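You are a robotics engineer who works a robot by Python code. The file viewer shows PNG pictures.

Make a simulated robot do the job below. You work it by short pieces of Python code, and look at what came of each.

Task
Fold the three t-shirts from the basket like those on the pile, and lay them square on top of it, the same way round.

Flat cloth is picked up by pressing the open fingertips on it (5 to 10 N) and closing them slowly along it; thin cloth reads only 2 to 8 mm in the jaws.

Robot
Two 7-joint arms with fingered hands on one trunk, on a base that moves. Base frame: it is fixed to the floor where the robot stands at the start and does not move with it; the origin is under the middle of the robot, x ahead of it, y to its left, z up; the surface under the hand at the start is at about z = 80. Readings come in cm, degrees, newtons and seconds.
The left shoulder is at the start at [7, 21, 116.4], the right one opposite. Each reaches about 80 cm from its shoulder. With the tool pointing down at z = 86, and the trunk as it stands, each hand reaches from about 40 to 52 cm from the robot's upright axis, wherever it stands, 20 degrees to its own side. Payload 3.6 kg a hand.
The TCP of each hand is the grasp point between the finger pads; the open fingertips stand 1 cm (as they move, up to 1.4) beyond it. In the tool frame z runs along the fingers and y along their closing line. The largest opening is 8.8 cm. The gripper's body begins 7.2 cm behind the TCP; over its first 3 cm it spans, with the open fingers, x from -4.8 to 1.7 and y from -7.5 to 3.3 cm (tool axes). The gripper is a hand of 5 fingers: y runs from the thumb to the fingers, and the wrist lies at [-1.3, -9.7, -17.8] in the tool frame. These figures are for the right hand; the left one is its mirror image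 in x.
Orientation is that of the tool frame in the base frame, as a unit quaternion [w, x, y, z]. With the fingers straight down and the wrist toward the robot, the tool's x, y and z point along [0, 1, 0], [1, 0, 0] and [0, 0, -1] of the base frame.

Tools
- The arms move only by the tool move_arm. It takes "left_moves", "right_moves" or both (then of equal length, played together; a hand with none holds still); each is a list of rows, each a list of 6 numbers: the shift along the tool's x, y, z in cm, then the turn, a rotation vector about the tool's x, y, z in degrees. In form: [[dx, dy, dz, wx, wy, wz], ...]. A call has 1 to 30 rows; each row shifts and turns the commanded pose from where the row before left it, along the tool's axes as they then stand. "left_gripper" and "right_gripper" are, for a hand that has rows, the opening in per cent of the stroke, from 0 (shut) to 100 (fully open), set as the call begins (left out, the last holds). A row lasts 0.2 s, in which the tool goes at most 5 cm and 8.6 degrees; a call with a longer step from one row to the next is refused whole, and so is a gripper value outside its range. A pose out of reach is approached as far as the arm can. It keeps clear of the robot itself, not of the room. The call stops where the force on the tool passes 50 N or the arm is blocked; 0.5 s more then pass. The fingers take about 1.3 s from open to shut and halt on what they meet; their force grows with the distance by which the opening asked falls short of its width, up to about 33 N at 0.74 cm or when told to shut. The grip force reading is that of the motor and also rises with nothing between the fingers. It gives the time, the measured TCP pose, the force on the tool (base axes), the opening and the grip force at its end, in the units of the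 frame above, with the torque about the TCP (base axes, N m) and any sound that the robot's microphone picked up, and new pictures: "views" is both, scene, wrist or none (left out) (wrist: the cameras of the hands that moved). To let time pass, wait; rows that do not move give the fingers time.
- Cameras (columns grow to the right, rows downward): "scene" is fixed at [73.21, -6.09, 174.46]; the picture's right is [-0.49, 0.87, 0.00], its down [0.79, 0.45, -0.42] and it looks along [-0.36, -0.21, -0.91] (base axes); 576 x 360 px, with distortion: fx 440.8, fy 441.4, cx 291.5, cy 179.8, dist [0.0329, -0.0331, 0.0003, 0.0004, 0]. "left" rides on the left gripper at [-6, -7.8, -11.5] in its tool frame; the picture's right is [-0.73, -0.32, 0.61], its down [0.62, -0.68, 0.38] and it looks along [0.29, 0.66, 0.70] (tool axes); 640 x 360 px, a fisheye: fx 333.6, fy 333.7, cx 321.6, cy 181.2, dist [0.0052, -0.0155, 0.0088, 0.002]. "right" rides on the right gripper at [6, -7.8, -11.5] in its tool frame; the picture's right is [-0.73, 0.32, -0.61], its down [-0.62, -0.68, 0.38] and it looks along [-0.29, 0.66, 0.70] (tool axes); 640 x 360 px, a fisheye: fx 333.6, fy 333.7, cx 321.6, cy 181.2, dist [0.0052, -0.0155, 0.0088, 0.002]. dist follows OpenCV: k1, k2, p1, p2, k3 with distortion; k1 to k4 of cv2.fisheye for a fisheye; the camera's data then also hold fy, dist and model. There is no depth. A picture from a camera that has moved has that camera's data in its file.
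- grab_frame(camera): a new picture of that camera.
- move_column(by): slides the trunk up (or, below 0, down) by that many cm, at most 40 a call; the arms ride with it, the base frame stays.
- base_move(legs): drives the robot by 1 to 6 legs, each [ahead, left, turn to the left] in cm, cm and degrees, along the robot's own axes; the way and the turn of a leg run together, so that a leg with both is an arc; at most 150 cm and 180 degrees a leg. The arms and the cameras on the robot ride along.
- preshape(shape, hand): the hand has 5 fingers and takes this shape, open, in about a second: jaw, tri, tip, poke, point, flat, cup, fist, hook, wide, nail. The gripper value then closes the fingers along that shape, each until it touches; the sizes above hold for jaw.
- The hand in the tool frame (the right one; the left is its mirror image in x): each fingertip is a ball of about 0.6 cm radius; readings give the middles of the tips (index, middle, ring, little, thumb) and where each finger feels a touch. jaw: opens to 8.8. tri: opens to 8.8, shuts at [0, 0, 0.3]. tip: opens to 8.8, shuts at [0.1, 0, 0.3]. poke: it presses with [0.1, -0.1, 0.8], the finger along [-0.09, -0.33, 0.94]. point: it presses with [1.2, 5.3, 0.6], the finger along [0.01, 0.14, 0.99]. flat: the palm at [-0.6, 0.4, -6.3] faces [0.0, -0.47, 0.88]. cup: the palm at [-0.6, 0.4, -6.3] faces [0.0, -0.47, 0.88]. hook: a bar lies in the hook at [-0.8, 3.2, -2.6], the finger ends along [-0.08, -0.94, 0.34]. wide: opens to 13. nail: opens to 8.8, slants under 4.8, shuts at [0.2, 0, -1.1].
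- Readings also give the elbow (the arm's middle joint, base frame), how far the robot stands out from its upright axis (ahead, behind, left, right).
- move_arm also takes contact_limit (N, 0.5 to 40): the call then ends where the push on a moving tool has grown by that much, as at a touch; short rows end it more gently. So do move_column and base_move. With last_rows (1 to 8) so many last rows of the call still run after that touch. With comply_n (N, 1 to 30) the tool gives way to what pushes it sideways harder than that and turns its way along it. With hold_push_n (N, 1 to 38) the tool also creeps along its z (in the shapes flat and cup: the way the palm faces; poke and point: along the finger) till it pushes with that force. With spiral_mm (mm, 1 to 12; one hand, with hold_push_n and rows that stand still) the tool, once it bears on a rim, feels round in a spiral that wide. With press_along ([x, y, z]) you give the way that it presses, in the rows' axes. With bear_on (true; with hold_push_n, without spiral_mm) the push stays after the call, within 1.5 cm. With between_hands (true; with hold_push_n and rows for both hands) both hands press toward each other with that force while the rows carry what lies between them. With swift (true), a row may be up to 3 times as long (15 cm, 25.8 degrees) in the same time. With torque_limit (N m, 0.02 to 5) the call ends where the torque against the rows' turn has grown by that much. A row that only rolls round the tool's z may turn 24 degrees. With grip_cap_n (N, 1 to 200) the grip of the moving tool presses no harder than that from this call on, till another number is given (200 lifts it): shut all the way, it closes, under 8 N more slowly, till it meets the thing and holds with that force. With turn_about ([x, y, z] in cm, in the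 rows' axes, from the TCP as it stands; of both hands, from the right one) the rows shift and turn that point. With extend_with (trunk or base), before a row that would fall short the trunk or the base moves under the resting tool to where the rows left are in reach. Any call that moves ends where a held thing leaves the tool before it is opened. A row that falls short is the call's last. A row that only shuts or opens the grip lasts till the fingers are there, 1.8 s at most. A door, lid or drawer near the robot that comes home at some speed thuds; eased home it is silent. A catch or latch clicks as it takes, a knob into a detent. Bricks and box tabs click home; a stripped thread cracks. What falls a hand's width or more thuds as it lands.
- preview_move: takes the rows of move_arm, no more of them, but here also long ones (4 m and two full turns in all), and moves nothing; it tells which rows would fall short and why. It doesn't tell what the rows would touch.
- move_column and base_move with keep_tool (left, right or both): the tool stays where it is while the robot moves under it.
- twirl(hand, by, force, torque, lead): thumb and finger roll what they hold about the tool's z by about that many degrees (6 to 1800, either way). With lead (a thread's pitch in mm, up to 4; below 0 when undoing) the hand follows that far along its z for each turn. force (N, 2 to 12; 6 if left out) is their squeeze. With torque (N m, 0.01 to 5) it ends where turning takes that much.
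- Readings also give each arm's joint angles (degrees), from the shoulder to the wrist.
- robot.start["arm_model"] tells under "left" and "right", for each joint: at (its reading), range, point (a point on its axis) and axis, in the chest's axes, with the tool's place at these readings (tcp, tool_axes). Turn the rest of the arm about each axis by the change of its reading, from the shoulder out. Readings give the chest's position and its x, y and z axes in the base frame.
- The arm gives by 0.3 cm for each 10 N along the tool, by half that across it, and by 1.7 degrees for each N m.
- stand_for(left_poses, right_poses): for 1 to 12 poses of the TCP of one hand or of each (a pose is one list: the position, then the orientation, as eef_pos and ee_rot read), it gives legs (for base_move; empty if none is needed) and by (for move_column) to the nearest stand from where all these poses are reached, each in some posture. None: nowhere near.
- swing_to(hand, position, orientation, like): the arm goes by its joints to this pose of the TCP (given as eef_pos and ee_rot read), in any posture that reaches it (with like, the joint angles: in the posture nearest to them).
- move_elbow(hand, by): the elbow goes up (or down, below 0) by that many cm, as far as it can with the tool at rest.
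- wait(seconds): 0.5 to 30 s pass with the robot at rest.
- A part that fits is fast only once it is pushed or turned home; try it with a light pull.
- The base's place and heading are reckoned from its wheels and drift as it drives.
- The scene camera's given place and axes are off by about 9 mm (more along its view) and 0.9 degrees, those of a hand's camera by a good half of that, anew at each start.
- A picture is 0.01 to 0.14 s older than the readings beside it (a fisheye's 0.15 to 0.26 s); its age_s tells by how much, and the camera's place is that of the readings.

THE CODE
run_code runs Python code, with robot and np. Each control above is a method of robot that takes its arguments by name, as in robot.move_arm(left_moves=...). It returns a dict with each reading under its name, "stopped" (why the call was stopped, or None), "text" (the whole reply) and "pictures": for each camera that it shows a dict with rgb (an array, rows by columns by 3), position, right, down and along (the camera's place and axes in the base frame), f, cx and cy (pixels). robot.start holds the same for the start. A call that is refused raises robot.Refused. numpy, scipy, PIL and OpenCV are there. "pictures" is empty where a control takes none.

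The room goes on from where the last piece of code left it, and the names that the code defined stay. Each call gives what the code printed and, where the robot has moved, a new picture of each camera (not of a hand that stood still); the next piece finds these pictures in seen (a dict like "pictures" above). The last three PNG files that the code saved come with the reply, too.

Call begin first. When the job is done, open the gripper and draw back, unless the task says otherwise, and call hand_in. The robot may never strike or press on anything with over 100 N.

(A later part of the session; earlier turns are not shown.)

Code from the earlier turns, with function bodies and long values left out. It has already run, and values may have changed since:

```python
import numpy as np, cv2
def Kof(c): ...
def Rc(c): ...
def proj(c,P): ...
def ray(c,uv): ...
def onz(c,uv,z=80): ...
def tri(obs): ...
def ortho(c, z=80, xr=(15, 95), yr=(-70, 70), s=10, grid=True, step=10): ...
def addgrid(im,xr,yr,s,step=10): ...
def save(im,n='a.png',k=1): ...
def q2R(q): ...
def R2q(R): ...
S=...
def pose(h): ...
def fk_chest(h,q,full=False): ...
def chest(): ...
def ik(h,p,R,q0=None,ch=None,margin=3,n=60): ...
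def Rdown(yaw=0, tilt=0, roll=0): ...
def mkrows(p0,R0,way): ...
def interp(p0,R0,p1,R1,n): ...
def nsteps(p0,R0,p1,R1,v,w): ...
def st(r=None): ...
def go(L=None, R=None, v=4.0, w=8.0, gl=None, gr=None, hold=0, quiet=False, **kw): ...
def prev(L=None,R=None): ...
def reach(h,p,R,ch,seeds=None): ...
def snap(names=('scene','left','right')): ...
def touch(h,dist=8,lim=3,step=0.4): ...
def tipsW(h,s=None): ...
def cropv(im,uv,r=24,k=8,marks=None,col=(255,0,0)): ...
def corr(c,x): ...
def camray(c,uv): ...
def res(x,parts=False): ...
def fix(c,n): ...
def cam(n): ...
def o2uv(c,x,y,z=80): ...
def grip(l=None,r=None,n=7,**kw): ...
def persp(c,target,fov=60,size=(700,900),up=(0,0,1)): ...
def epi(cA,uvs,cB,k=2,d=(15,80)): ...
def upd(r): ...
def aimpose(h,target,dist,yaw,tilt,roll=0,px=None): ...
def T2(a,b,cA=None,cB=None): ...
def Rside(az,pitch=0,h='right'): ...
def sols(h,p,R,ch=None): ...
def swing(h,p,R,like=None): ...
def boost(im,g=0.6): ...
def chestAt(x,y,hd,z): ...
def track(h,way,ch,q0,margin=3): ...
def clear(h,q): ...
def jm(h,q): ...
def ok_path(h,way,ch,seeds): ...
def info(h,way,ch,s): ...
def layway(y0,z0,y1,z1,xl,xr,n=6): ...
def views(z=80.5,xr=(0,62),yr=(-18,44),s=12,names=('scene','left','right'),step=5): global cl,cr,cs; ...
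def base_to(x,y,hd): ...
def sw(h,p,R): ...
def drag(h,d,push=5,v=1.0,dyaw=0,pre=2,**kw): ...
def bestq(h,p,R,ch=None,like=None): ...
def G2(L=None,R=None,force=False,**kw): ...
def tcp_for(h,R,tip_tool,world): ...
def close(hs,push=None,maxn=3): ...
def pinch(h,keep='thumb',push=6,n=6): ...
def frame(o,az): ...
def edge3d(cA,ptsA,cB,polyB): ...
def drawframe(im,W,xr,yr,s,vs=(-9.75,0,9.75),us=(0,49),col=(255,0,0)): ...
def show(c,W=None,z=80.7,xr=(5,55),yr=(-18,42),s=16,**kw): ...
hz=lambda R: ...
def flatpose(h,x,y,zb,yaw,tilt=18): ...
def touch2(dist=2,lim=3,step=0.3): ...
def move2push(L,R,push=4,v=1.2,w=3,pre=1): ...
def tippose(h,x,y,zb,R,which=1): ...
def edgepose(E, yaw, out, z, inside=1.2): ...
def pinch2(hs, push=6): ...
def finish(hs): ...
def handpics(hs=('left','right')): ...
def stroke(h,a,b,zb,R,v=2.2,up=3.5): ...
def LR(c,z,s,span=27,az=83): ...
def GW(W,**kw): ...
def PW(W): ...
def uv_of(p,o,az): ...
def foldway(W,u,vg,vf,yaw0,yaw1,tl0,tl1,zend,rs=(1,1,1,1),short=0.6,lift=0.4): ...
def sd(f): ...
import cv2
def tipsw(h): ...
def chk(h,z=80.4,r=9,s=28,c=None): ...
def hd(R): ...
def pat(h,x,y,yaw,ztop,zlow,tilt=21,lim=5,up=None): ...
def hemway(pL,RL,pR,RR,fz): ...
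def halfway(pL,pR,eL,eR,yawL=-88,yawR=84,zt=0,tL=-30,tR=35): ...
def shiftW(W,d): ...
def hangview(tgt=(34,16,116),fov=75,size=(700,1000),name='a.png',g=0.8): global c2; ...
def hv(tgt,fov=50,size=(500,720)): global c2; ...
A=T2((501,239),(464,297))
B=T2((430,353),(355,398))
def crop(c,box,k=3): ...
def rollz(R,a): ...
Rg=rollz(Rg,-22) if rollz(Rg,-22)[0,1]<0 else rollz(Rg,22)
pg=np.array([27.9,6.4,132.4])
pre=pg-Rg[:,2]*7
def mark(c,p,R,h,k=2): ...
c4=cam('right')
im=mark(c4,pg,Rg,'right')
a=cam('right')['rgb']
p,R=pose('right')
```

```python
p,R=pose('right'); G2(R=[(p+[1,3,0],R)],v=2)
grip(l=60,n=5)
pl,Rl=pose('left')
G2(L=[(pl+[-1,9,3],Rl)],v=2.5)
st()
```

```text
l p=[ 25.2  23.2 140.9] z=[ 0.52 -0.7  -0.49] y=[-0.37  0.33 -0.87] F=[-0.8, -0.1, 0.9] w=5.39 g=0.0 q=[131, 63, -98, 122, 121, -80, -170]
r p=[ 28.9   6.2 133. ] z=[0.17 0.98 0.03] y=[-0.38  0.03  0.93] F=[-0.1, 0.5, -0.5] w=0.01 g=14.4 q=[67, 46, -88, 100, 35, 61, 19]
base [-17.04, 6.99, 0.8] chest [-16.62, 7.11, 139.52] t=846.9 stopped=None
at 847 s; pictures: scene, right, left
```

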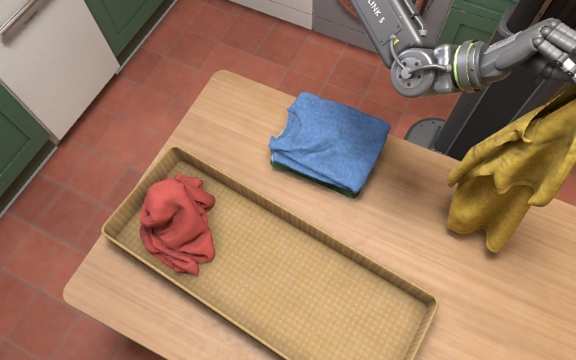

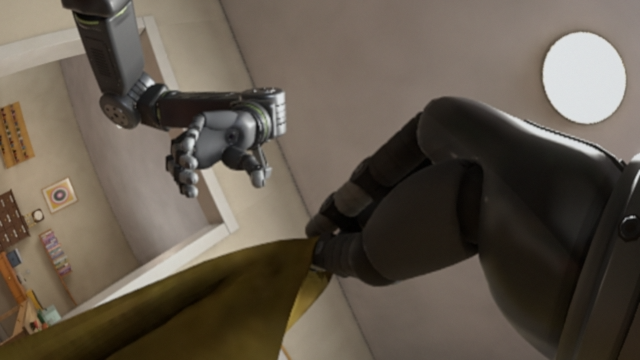

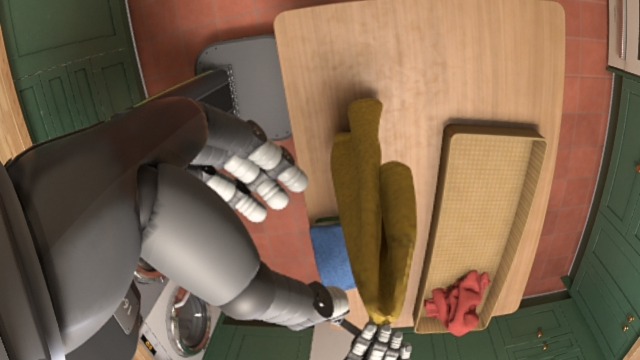

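```python
G2(R=[(np.array([30,4,139.]),Rdown(80,55))],L=[(np.array([26,30,141.]),Rdown(-195,-52,22))],v=2.5,w=6)
p,R=aimpose('left',(30,4,118),46,-70,45)
print(p,bestq('left',p,R))
sw('left',p,R)
c2=persp(cam('left'),(30,4,117),fov=55,size=(700,1100)); save(boost(c2['rgb'],0.8),'a.png'); st()
```

```text
[ 24.74341225  34.87844216 129.3336973 ] [ 136.93499768   94.98224651 -142.18184422  110.4402048   -12.61119992
   53.15256676   91.30240891]
l p=[ 24.8  34.8 129.3] z=[ 0.24 -0.66 -0.71] y=[ 0.24 -0.67  0.71] F=[0.7, 0.3, -1.0] w=5.39 g=0.1 q=[116, 94, -122, 110, -10, 53, 90]
r p=[ 30.1   4.2 138.9] z=[ 0.14  0.81 -0.57] y=[0.1  0.56 0.82] F=[-0.3, -0.3, -0.2] w=0.01 g=13.6 q=[109, 58, -109, 114, 27, 26, 70]
base [-17.04, 6.99, 0.8] chest [-16.69, 7.07, 139.06] t=856.8 stopped=None
at 857 s; pictures: scene, right, left, a.png
```

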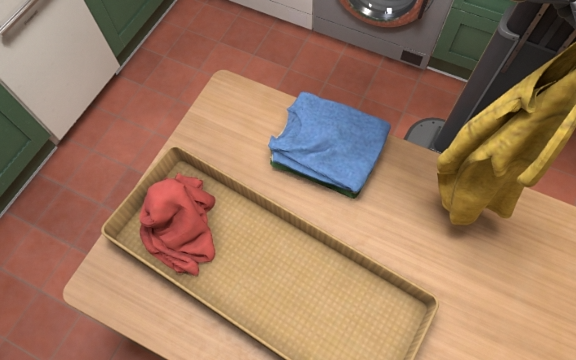

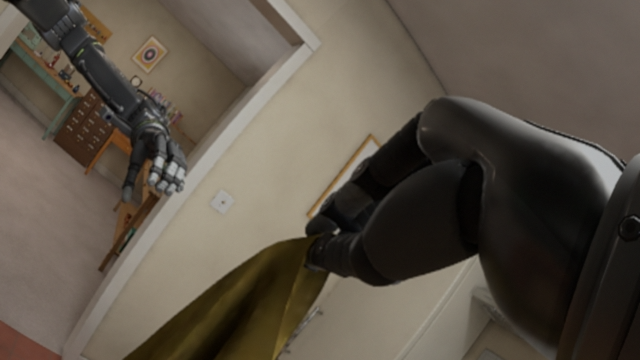

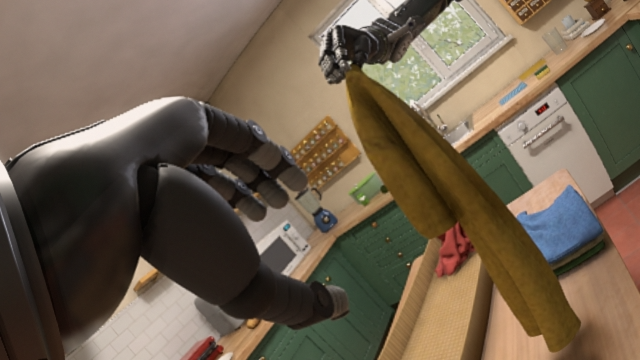

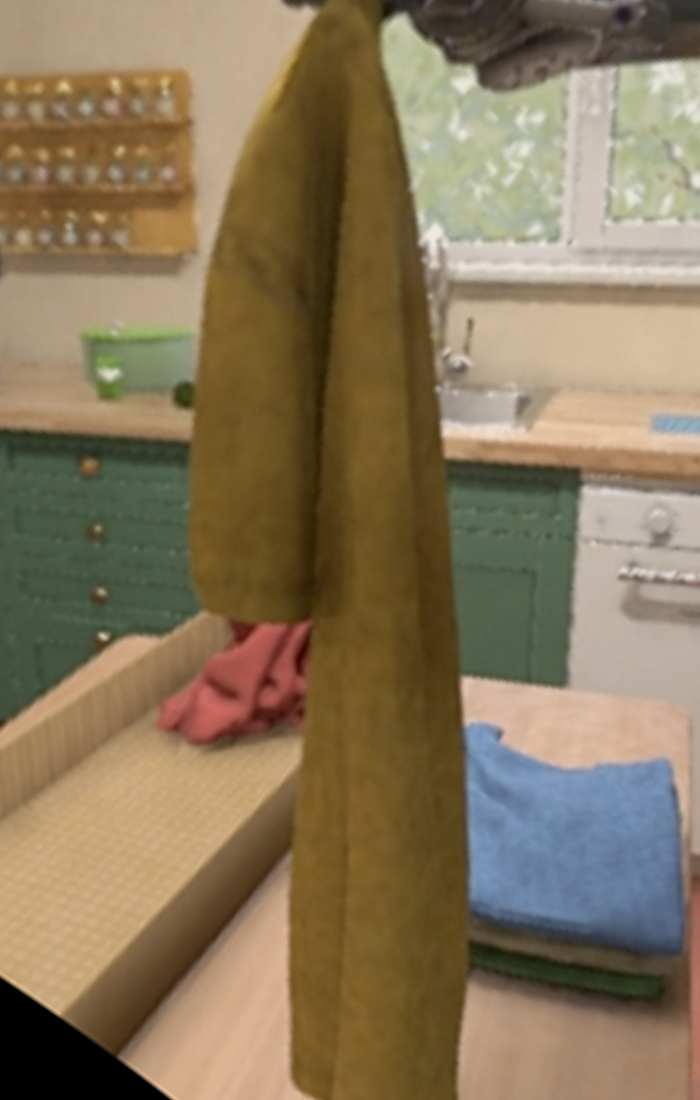

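```python
way=[(np.array([33,3,140.]),Rdown(40,55)),(np.array([37,2,140.]),Rdown(0,55)),(np.array([40,0,140.]),Rdown(-35,55))]
print(prev(R=way).split('fingertips')[0])
G2(R=way,w=7)
upd(robot.wait(seconds=1))
c2=persp(cam('left'),(40,0,120),fov=45,size=(700,1100)); save(boost(c2['rgb'],0.6),'a.png'); st()
```

```text
right hand would fall short: row 3 (row 3: joint 3, 6 at its end (1 is at the shoulder); short by 0.4 cm and 3.0 degrees; the last pose is in reach with the trunk moved by -5.0 cm; with extend_with the robot looks for a place from which the rows are in reach)
right 
Traceback (most recent call last):
  File "code187", line 3, in <module>
    G2(R=way,w=7)
    ~~^^^^^^^^^^^
  File "code50", line 25, in G2
    if not tx.startswith('every') and not force: raise RuntimeError('\n'.join(l for l in tx.split('\n') if 'fingertips' not in l))
                                                 ^^^^^^^^^^^^^^^^^^^^^^^^^^^^^^^^^^^^^^^^^^^^^^^^^^^^^^^^^^^^^^^^^^^^^^^^^^^^^^^^^
RuntimeError: right hand would fall short: row 3 (row 3: joint 3, 6 at its end (1 is at the shoulder); short by 0.4 cm and 3.0 degrees; the last pose is in reach with the trunk moved by -5.0 cm; with extend_with the robot looks for a place from which the rows are in reach)
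at 857 s; pictures: scene
```

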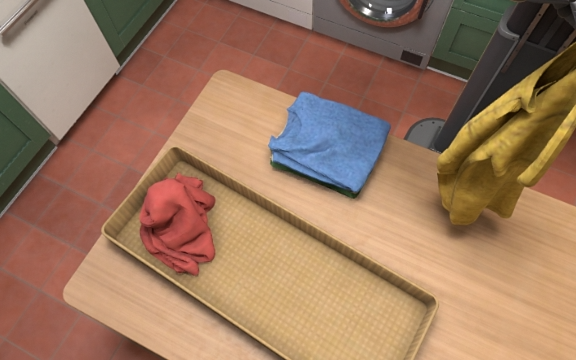

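```python
a=boost(persp(cam('scene'),(30,4,120),fov=30,size=(600,900))['rgb'],0.7)
way=[(np.array([33,1,140.]),Rdown(40,55)),(np.array([38,-3,140.]),Rdown(0,58)),(np.array([40,-4,140.]),Rdown(-25,62))]
G2(R=way,w=7)
upd(robot.wait(seconds=1))
b=boost(persp(cam('scene'),(40,-4,120),fov=30,size=(600,900))['rgb'],0.7)
c2=persp(cam('left'),(40,-4,120),fov=35,size=(600,900)); save(np.hstack([a,b,boost(c2['rgb'],0.6)]),'a.png'); st()
```

```text
l p=[ 24.7  34.9 129.3] z=[ 0.24 -0.66 -0.71] y=[ 0.24 -0.67  0.71] F=[0.2, -0.5, -0.7] w=5.39 g=0.1 q=[116, 94, -123, 110, -10, 53, 88]
r p=[ 40.  -4. 140.] z=[ 0.8  -0.37 -0.47] y=[ 0.43 -0.2   0.88] F=[-0.1, -0.9, -0.8] w=0.01 g=13.8 q=[38, 0, -34, 120, -54, -81, 34]
base [-17.04, 6.99, 0.8] chest [-16.6, 7.27, 139.74] t=862.1 stopped=None
at 863 s; pictures: scene, right, a.png
```

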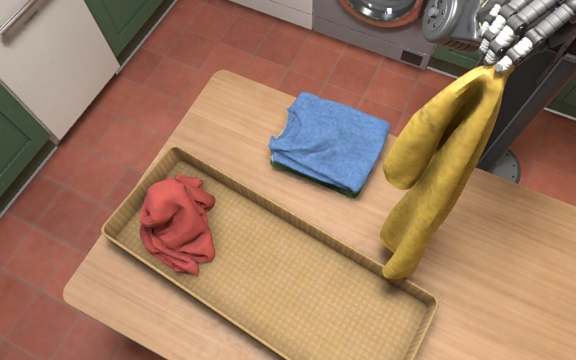

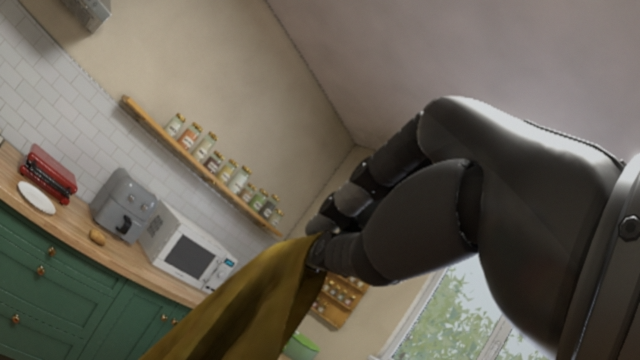

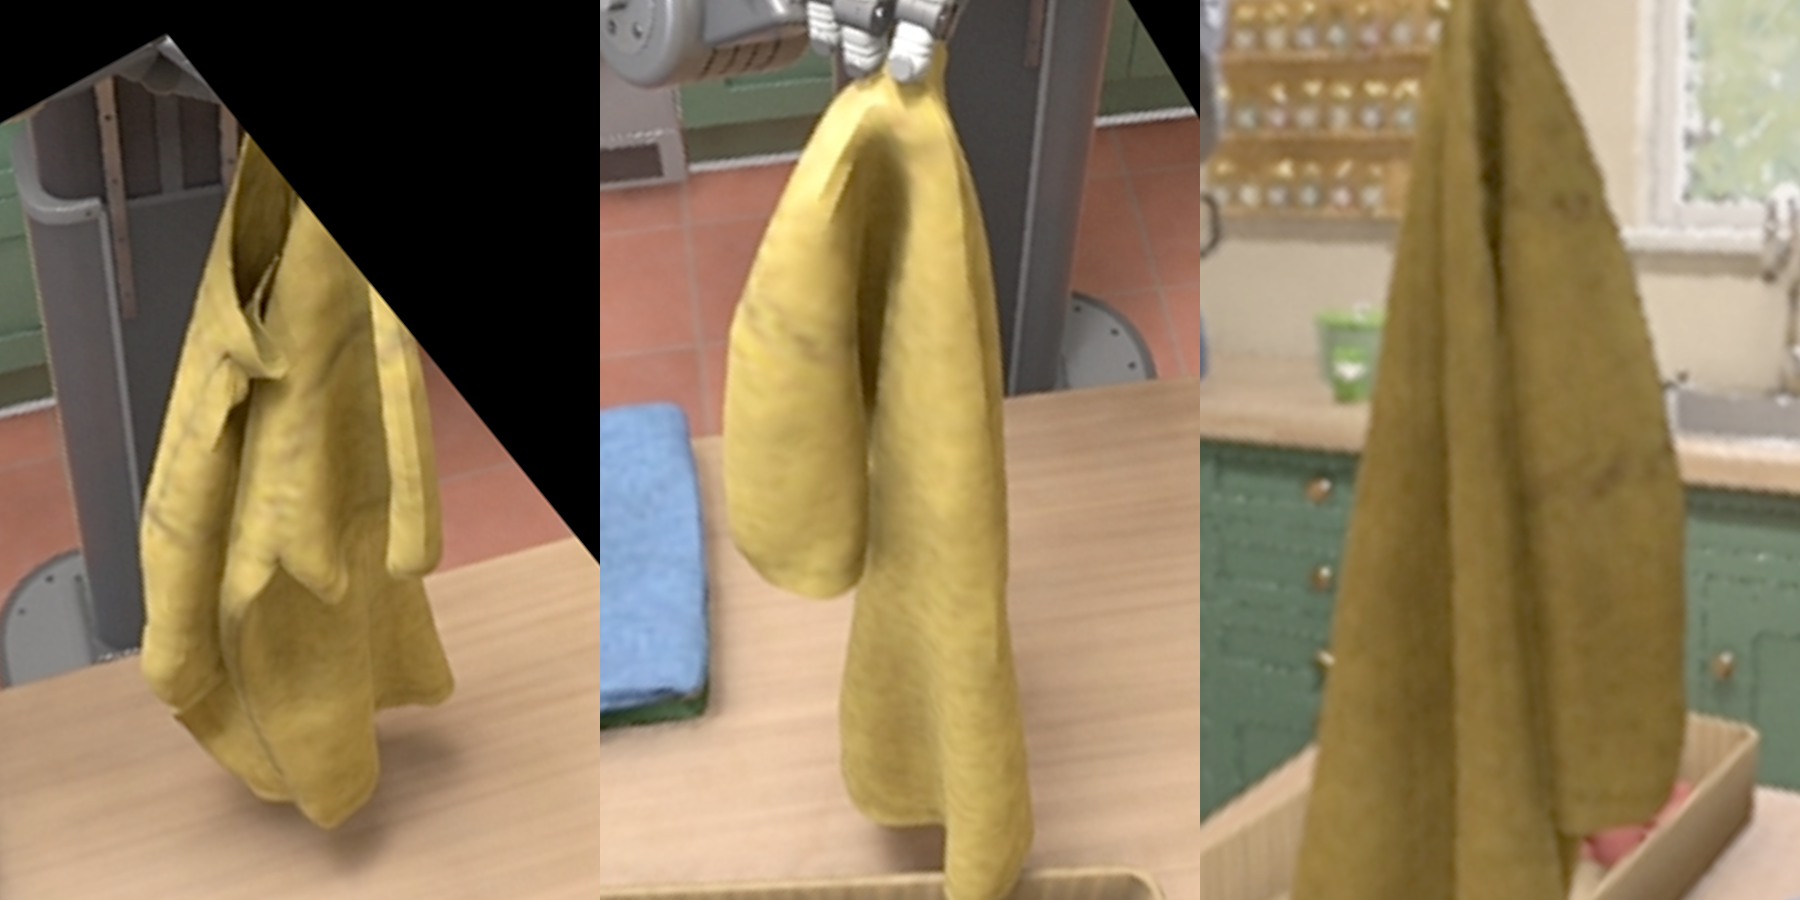

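```python
way=[(np.array([38,-3,140.]),Rdown(0,58)),(np.array([33,0,140.]),Rdown(40,55)),(np.array([30,0,140.]),Rdown(80,50)),(np.array([30,0,140.]),Rdown(112,40)),(np.array([30,0,140.]),Rdown(135,20,-35)),(np.array([28,0,140.]),Rdown(160,-20,-35)),(np.array([27,0,140.]),Rdown(195,-52,-22)),(np.array([27,0,140.]),Rdown(222,-60,-10))]
print(prev(R=way[:4]).split('fingertips')[0])
G2(R=way[:4],w=8)
print(prev(R=way[4:]).split('fingertips')[0])
for az in (-30,-50,-70,-90):
    for roll in (60,75):
        R=Rdown(az-90,0,roll); p=np.array([27,0,121.])-6*np.array([np.cos(np.radians(az)),np.sin(np.radians(az)),0])
        q=bestq('left',p,R); print(az,roll,np.round(R[:,2],2),np.round(R[:,0],2),None if q is None else np.round(q))
st()
```

```text
every row is in reach
right 
every row is in reach
right 
-30 60 [ 0.75 -0.43 -0.5 ] [ 0.43 -0.25  0.87] [ 72.  44. -91. 137.  31. -32. -27.]
-30 75 [ 0.84 -0.48 -0.26] [ 0.22 -0.13  0.97] [ 56.  46. -85. 138.   7. -26. -27.]
-50 60 [ 0.56 -0.66 -0.5 ] [ 0.32 -0.38  0.87] [ 103.   42. -122.  125.   -5.   10.   14.]
-50 75 [ 0.62 -0.74 -0.26] [ 0.17 -0.2   0.97] [  79.   50. -104.  125.  -11.   10.   -1.]
-70 60 [ 0.3  -0.81 -0.5 ] [ 0.17 -0.47  0.87] [  95.   40. -112.  107.  -16.   43.   16.]
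-70 75 [ 0.33 -0.91 -0.26] [ 0.09 -0.24  0.97] [  86.   44. -108.  106.   -7.   43.   -6.]
-90 60 [ 0.   -0.87 -0.5 ] [ 0.   -0.5   0.87] [  93.   29. -111.   84.  -14.   72.    6.]
-90 75 [ 0.   -0.97 -0.26] [ 0.   -0.26  0.97] [  85.   31. -106.   83.   -9.   74.   -7.]
l p=[ 24.7  34.9 129.3] z=[ 0.24 -0.66 -0.71] y=[ 0.24 -0.67  0.71] F=[0.2, -0.2, -1.0] w=5.39 g=0.1 q=[116, 94, -123, 110, -10, 53, 89]
r p=[ 29.8  -0.3 140.2] z=[-0.24  0.59 -0.77] y=[-0.29  0.71  0.64] F=[0.4, -0.1, -0.7] w=0.01 g=13.9 q=[79, 41, -57, 84, 149, -80, -62]
base [-17.04, 6.98, 0.8] chest [-16.68, 7.32, 139.4] t=869.7 stopped=None
at 870 s; pictures: scene, right
```

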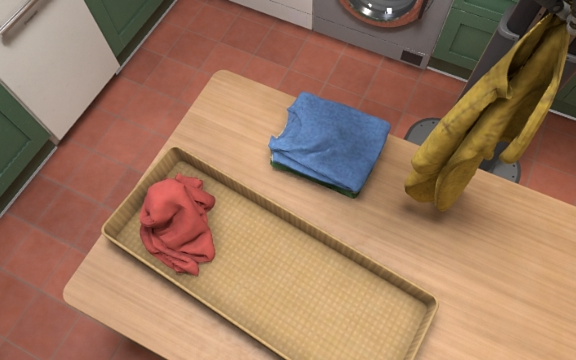

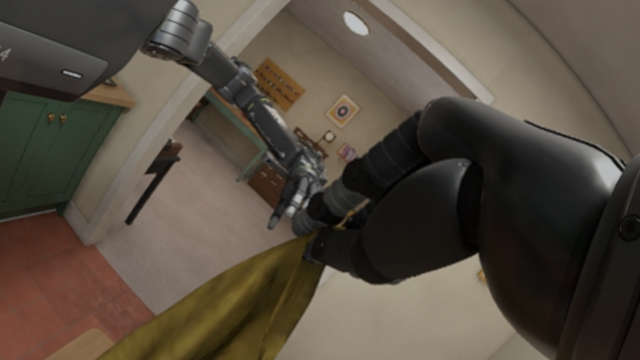

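```python
G2(R=way[4:7],w=7)
upd(robot.wait(seconds=1))
b=boost(persp(cam('scene'),(27,0,120),fov=28,size=(600,900))['rgb'],0.7)
c2=persp(cam('left'),(27,0,122),fov=38,size=(600,900)); save(np.hstack([b,boost(c2['rgb'],0.6)]),'a.png'); st()
```

```text
l p=[ 24.7  34.9 129.3] z=[ 0.24 -0.66 -0.71] y=[ 0.24 -0.67  0.71] F=[0.0, 0.5, 0.8] w=5.39 g=0.1 q=[118, 94, -124, 110, -10, 53, 89]
r p=[ 27.2   0.  139.9] z=[ 0.61  0.55 -0.57] y=[-0.6  -0.16 -0.79] F=[-0.2, -0.3, -0.1] w=0.01 g=13.7 q=[131, 45, -102, 116, 123, -72, -141]
base [-17.04, 6.99, 0.8] chest [-16.86, 7.24, 139.44] t=877.8 stopped=None
at 878 s; pictures: scene, right, a.png
```

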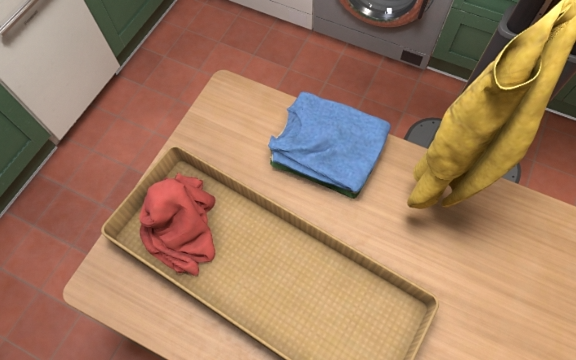

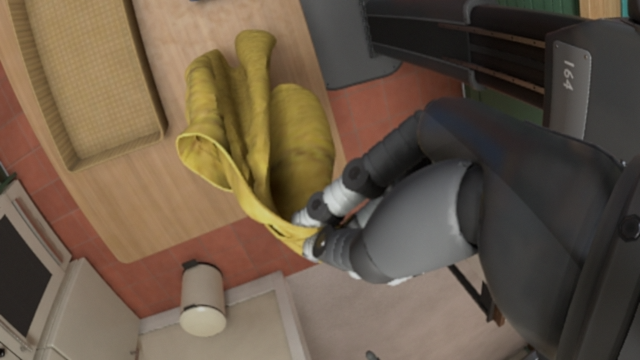

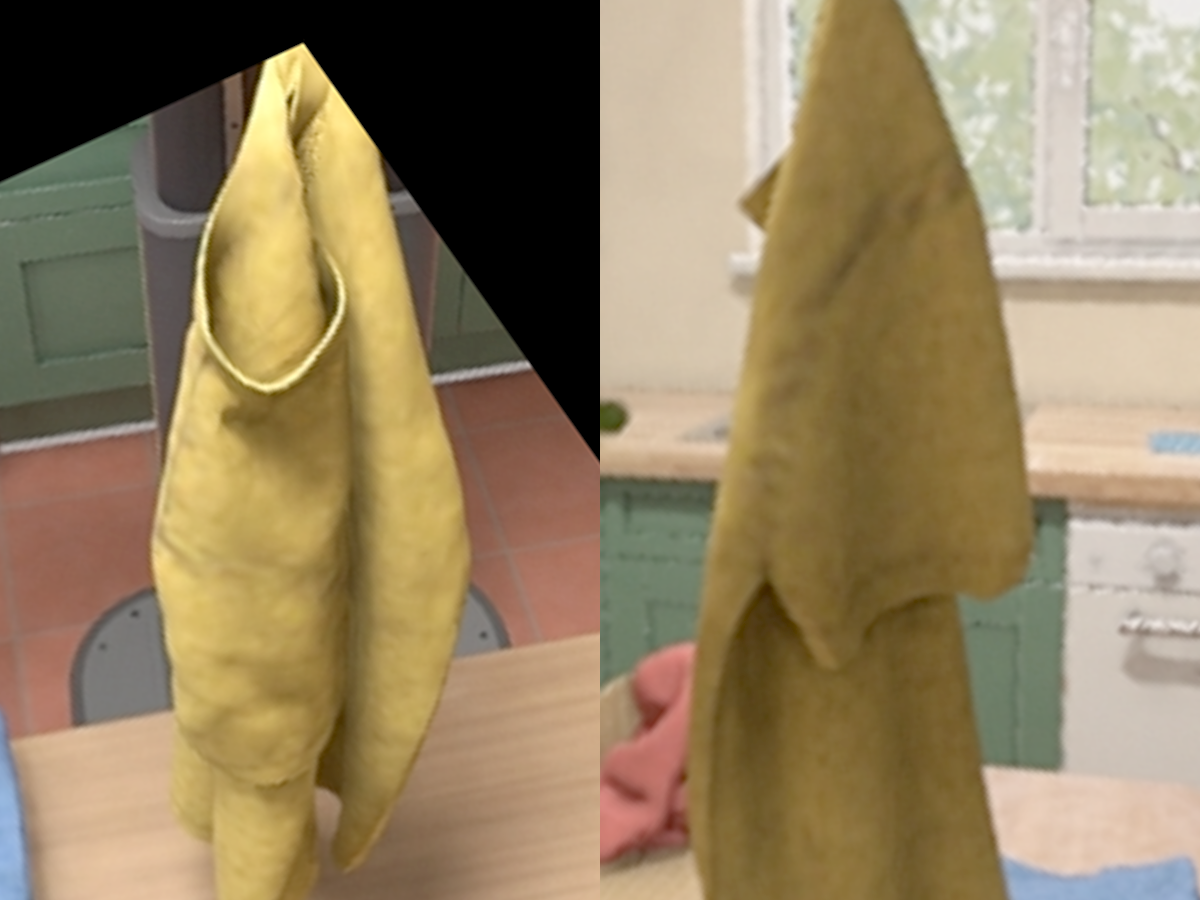

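```python
cr=cam('right'); cs=cam('scene')
pr,Rr=pose('right')
a=persp(cr,pr+[4,0,-8],fov=50,size=(800,800),up=(1,0,0))
b=persp(cs,pr+[3,0,-7],fov=14,size=(800,800))
save(np.hstack([boost(a['rgb'],0.9),boost(b['rgb'],0.9)]),'a.png')
print(cr['position'])
for yaw,tilt,d in [(-100,45,26),(-110,50,26),(-105,35,26)]:
    p,R=aimpose('left',(30,0,131),d,yaw,tilt); print(np.round(p,1),bestq('left',p,R))
```

```text
[ 28.33754316  -9.44347379 151.20765909]
[ 38.   10.4 136.7] [ 111.29401881   28.09804796 -124.78115039   67.65428309   23.76890421
   69.0182369    78.15340993]
[ 39.8   9.3 135.6] None
[ 38.5   8.6 138.6] [ 115.29413341   18.42023568 -128.47522884   56.5835145    20.05945168
   76.65303989   84.64482968]
at 878 s; pictures: a.png
```

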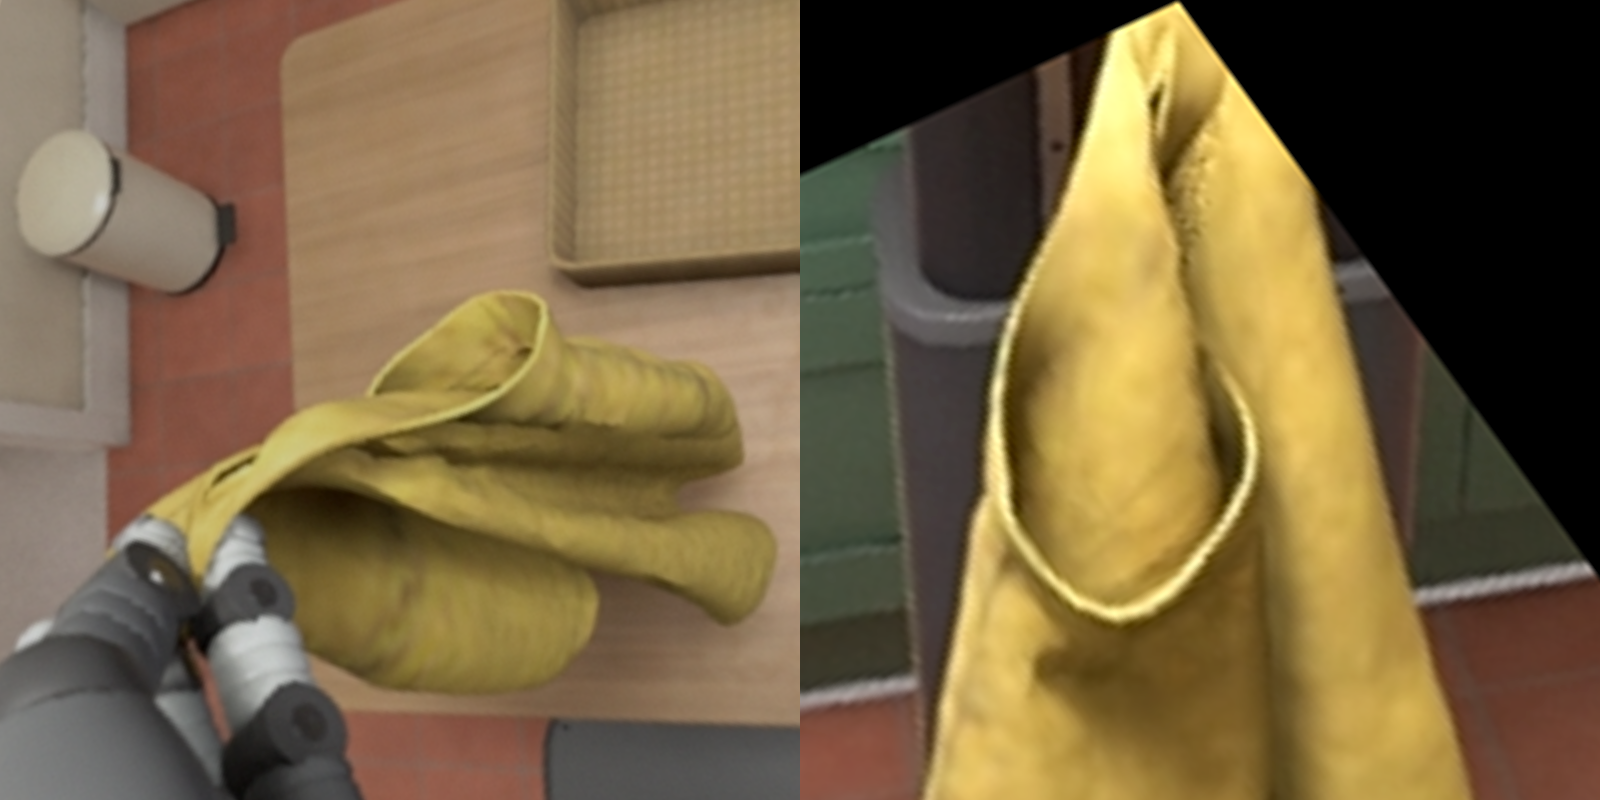

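```python
G2(R=[(np.array([28,0,140.]),Rdown(160,-20,-35)),(np.array([30,0,140.]),Rdown(135,20,-35))],w=7)
upd(robot.wait(seconds=1))
G=pose('right')[0]
p,R=aimpose('left',(28,3,131),27,-85,50); print(p)
G2(L=[(p,R)],gl=45)
c2=persp(cam('left'),(28,3,130),fov=60,size=(750,950))
p,R=aimpose('left',(28,3,131),27,-55,50); print(p,prev(L=[(p,R)]).split('\n')[0])
st()
save(boost(c2['rgb'],0.7),'a.png')
```

```text
[ 32.85485457  16.54432386 135.8199849 ]
[ 25.43226546  17.15715583 135.8199849 ] every row is in reach
l p=[ 33.1  16.5 135.9] z=[ 0.07 -0.77 -0.64] y=[ 0.06 -0.64  0.77] F=[0.4, 0.0, -0.2] w=3.90 g=0.1 q=[107, 56, -113, 99, 14, 46, 78]
r p=[ 29.9  -0.  140.1] z=[ 0.21  0.61 -0.76] y=[-0.67  0.66  0.34] F=[-0.8, 0.7, -1.3] w=0.01 g=13.9 q=[105, 51, -91, 96, 159, -66, -104]
base [-17.04, 6.98, 0.8] chest [-16.51, 7.11, 139.96] t=884.9 stopped=None
at 886 s; pictures: scene, right, left, a.png
```

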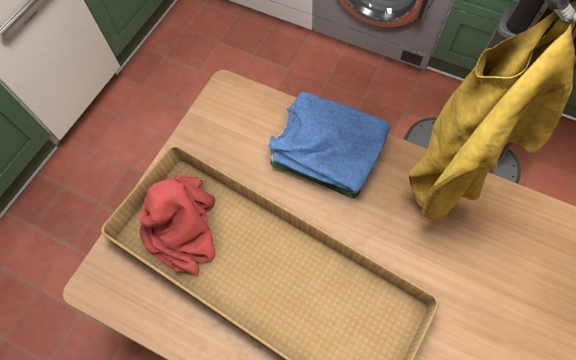

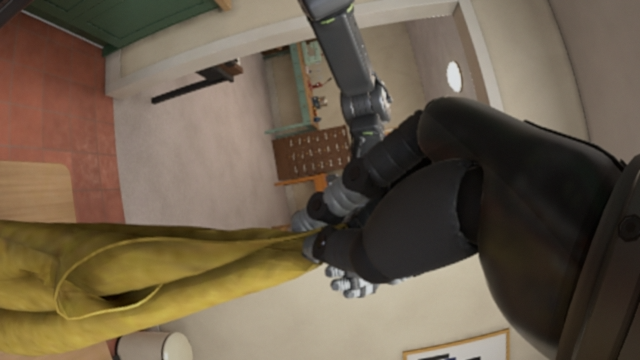

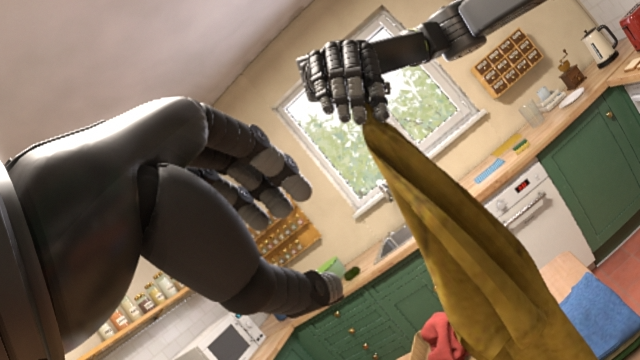

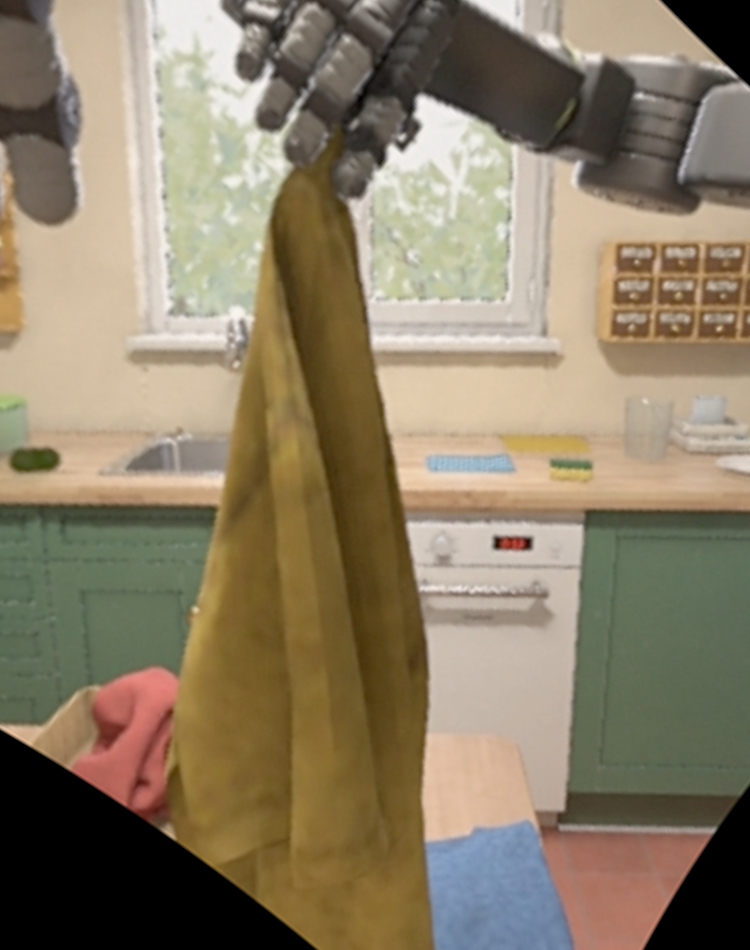

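```python
p,R=aimpose('left',(29,4,131),27,-50,50)
G2(L=[(p,R)])
c3=persp(cam('left'),(29,4,130),fov=60,size=(750,950))
save(boost(c3['rgb'],0.7),'a.png')
cs=persp(cam('scene'),(30,4,130),fov=22,size=(750,950)); save(boost(cs['rgb'],0.9),'b.png')
```

```text
at 888 s; pictures: scene, left, a.png, b.png
```

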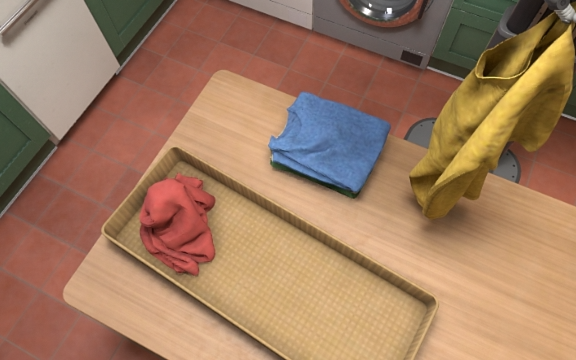

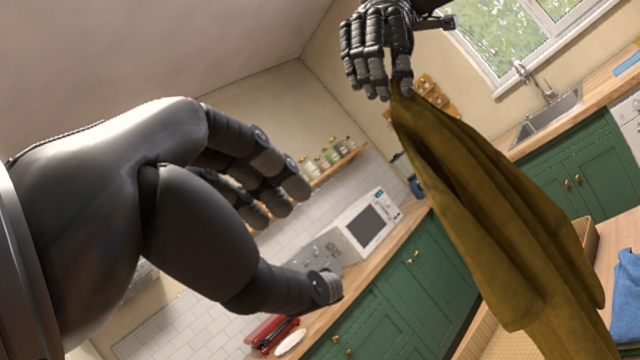

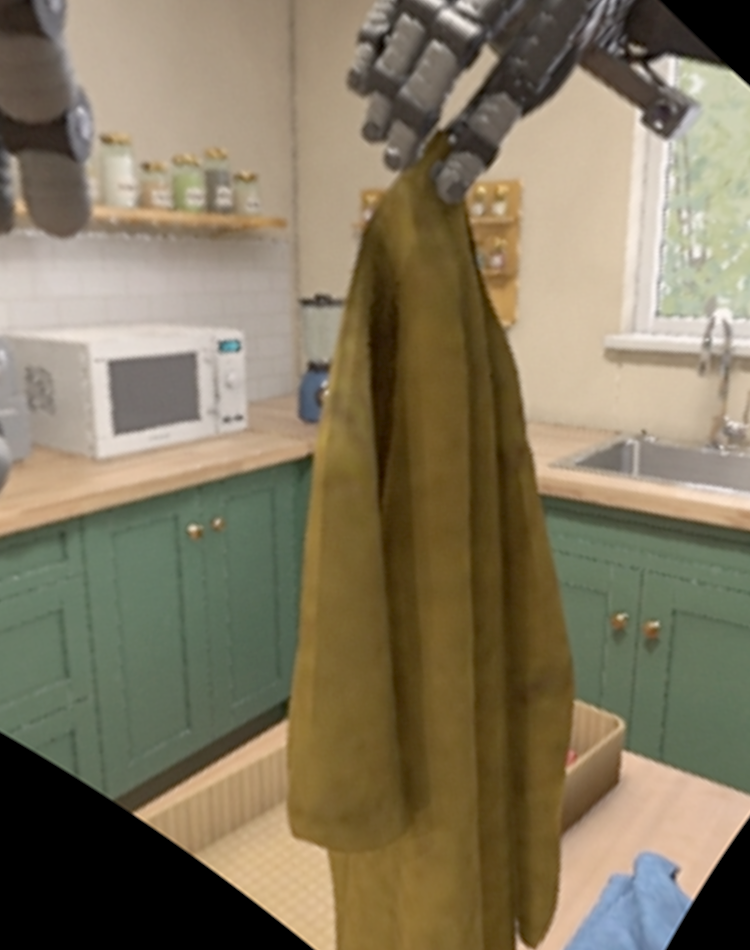

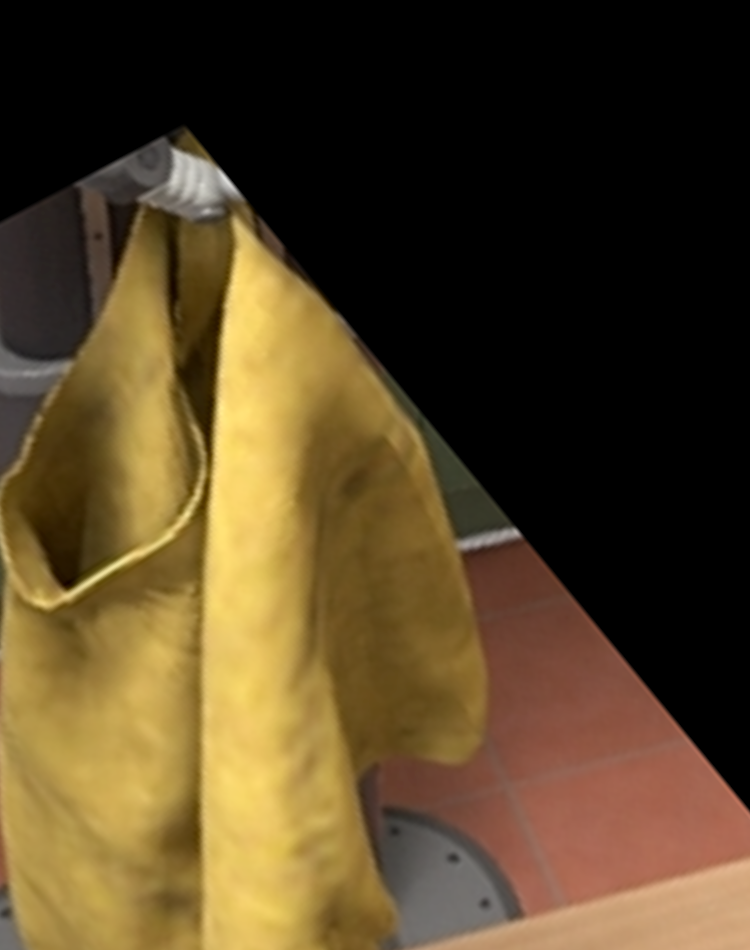

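```python
T2((290,415),(345,420)); T2((290,415),(415,430),c2,cs); T2((345,420),(415,430),c3,cs)
print(np.round(edge3d(cs,[(300,280),(345,335),(385,390),(418,430),(440,490),(465,580)],c2,[(290,180),(273,215),(275,280),(283,350),(292,410),(300,470),(312,560),(330,700),(345,850)]),1))
print(np.round(tipsw('right'),1))
```

```text
[ 30.6   3.7 131.8] d=9.1 [array([0.6, 7.1]), array([ 0.2, -6.6])]
[ 30.5   4.8 132.1] d=9.3 [array([-4.2,  3.8]), array([-2.9, -6.2])]
[ 30.    4.8 131.7] d=9.7 [array([-8.8,  4.3]), array([-10. ,  -7.6])]
[[ 31.4   1.9 138.2]
 [ 31.1   3.  136. ]
 [ 30.6   4.1 133.5]
 [ 30.2   5.1 131.6]
 [ 29.7   5.8 128.7]
 [ 29.    6.8 124.3]]
[[ 2.920e+01 -3.000e-01  1.394e+02]
 [ 3.080e+01  7.000e-01  1.404e+02]
 [ 3.160e+01  1.000e+00  1.413e+02]
 [ 3.220e+01  1.100e+00  1.429e+02]
 [ 3.020e+01 -1.000e-01  1.398e+02]]
at 888 s; pictures: none, as the robot has not moved
```

```python
def Rfrom(z,x):
    z=np.array(z,float); z/=np.linalg.norm(z); x=np.array(x,float); x-=z*(x@z); x/=np.linalg.norm(x)
    return np.array([x,np.cross(z,x),z]).T
Rg=Rfrom((0.3,-0.87,-0.38),(0.15,-0.4,0.9))
pg=np.array([30.45,4.3,132.7])+Rg[:,2]*2.0
pre=pg-Rg[:,2]*7
print(np.round(Rg,2),pg,np.round(bestq('left',pre,Rg)))
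tx=prev(L=[(pre-Rg[:,2]*4-[0,0,2],Rg),(pre,Rg),(pg,Rg)]); print(tx.split('fingertips')[0])
if tx.startswith('every'):
    G2(L=[(pre-Rg[:,2]*4-[0,0,2],Rg),(pre,Rg)],gl=40)
    c4=cam('left'); im=mark(c4,pg,Rg,'left')
    u=np.ravel(proj(c4,np.array([30.3,4.7,131.8])))*2; cv2.drawMarker(im,(int(u[0]),int(u[1])),(0,255,0),cv2.MARKER_CROSS,14,2)
    save(im,'a.png'); st()
```

```text
[[ 0.14 -0.94  0.3 ]
 [-0.36 -0.33 -0.87]
 [ 0.92  0.01 -0.38]] [ 31.05262715   2.55238125 131.93667227] [ 107.   44. -109.   99.   -4.   57.   16.]
every row is in reach
left 
l p=[ 29.    8.5 134.6] z=[ 0.3  -0.87 -0.38] y=[-0.94 -0.33  0.01] F=[-0.2, -0.2, 0.0] w=3.62 g=0.0 q=[81, 45, -73, 100, -32, 63, 37]
r p=[ 30.  -0. 140.] z=[ 0.21  0.61 -0.76] y=[-0.67  0.66  0.34] F=[0.2, -0.2, -0.8] w=0.01 g=13.8 q=[105, 51, -91, 96, 159, -66, -104]
base [-17.04, 6.98, 0.8] chest [-16.49, 7.03, 140.2] t=892.5 stopped=None
at 893 s; pictures: scene, left, a.png
```

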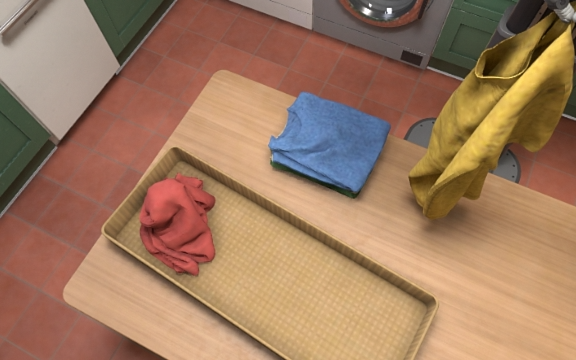

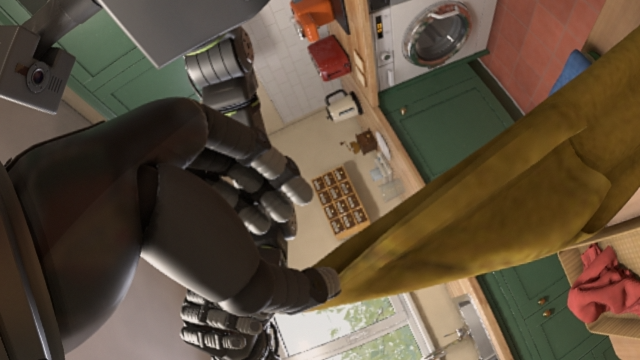

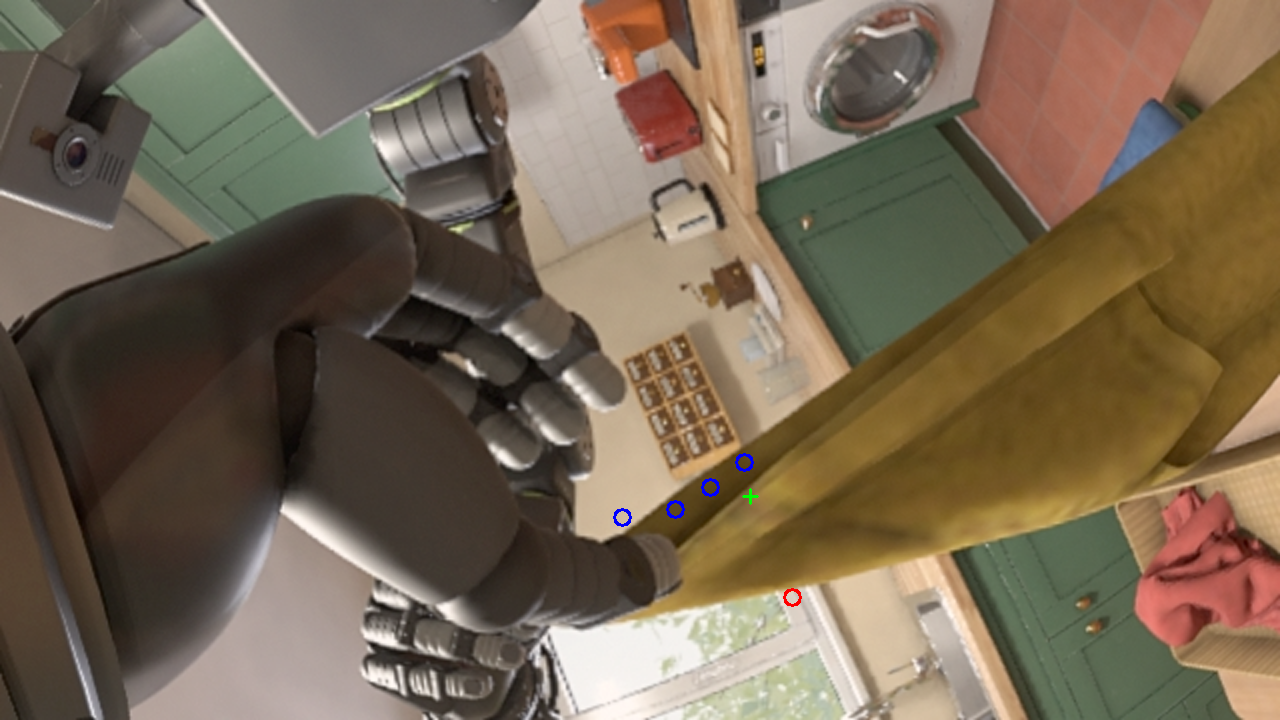

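```python
pg=np.array([30.5,4.3,132.6])+Rg[:,2]*1.7
G2(L=[(pg,Rg)],gl=34,v=2)
st()
a=cam('left')['rgb']; b=cam('right')['rgb']
save(boost(np.vstack([a,b]),0.7),'a.png',1.6)
save(boost(persp(cam('scene'),(30,4,131),fov=16,size=(700,700))['rgb'],0.9),'b.png')
```

```text
l p=[ 30.8   2.9 132. ] z=[ 0.3  -0.87 -0.38] y=[-0.95 -0.33  0.01] F=[0.0, 0.3, 1.0] w=2.93 g=0.0 q=[79, 34, -75, 93, -35, 60, 36]
r p=[ 3.0e+01 -1.0e-01  1.4e+02] z=[ 0.21  0.61 -0.76] y=[-0.67  0.66  0.34] F=[0.3, -0.3, -1.3] w=0.01 g=14.1 q=[105, 51, -91, 96, 159, -66, -104]
base [-17.04, 6.98, 0.8] chest [-16.48, 7.0, 140.2] t=895.8 stopped=None
at 896 s; pictures: scene, left, a.png, b.png
```

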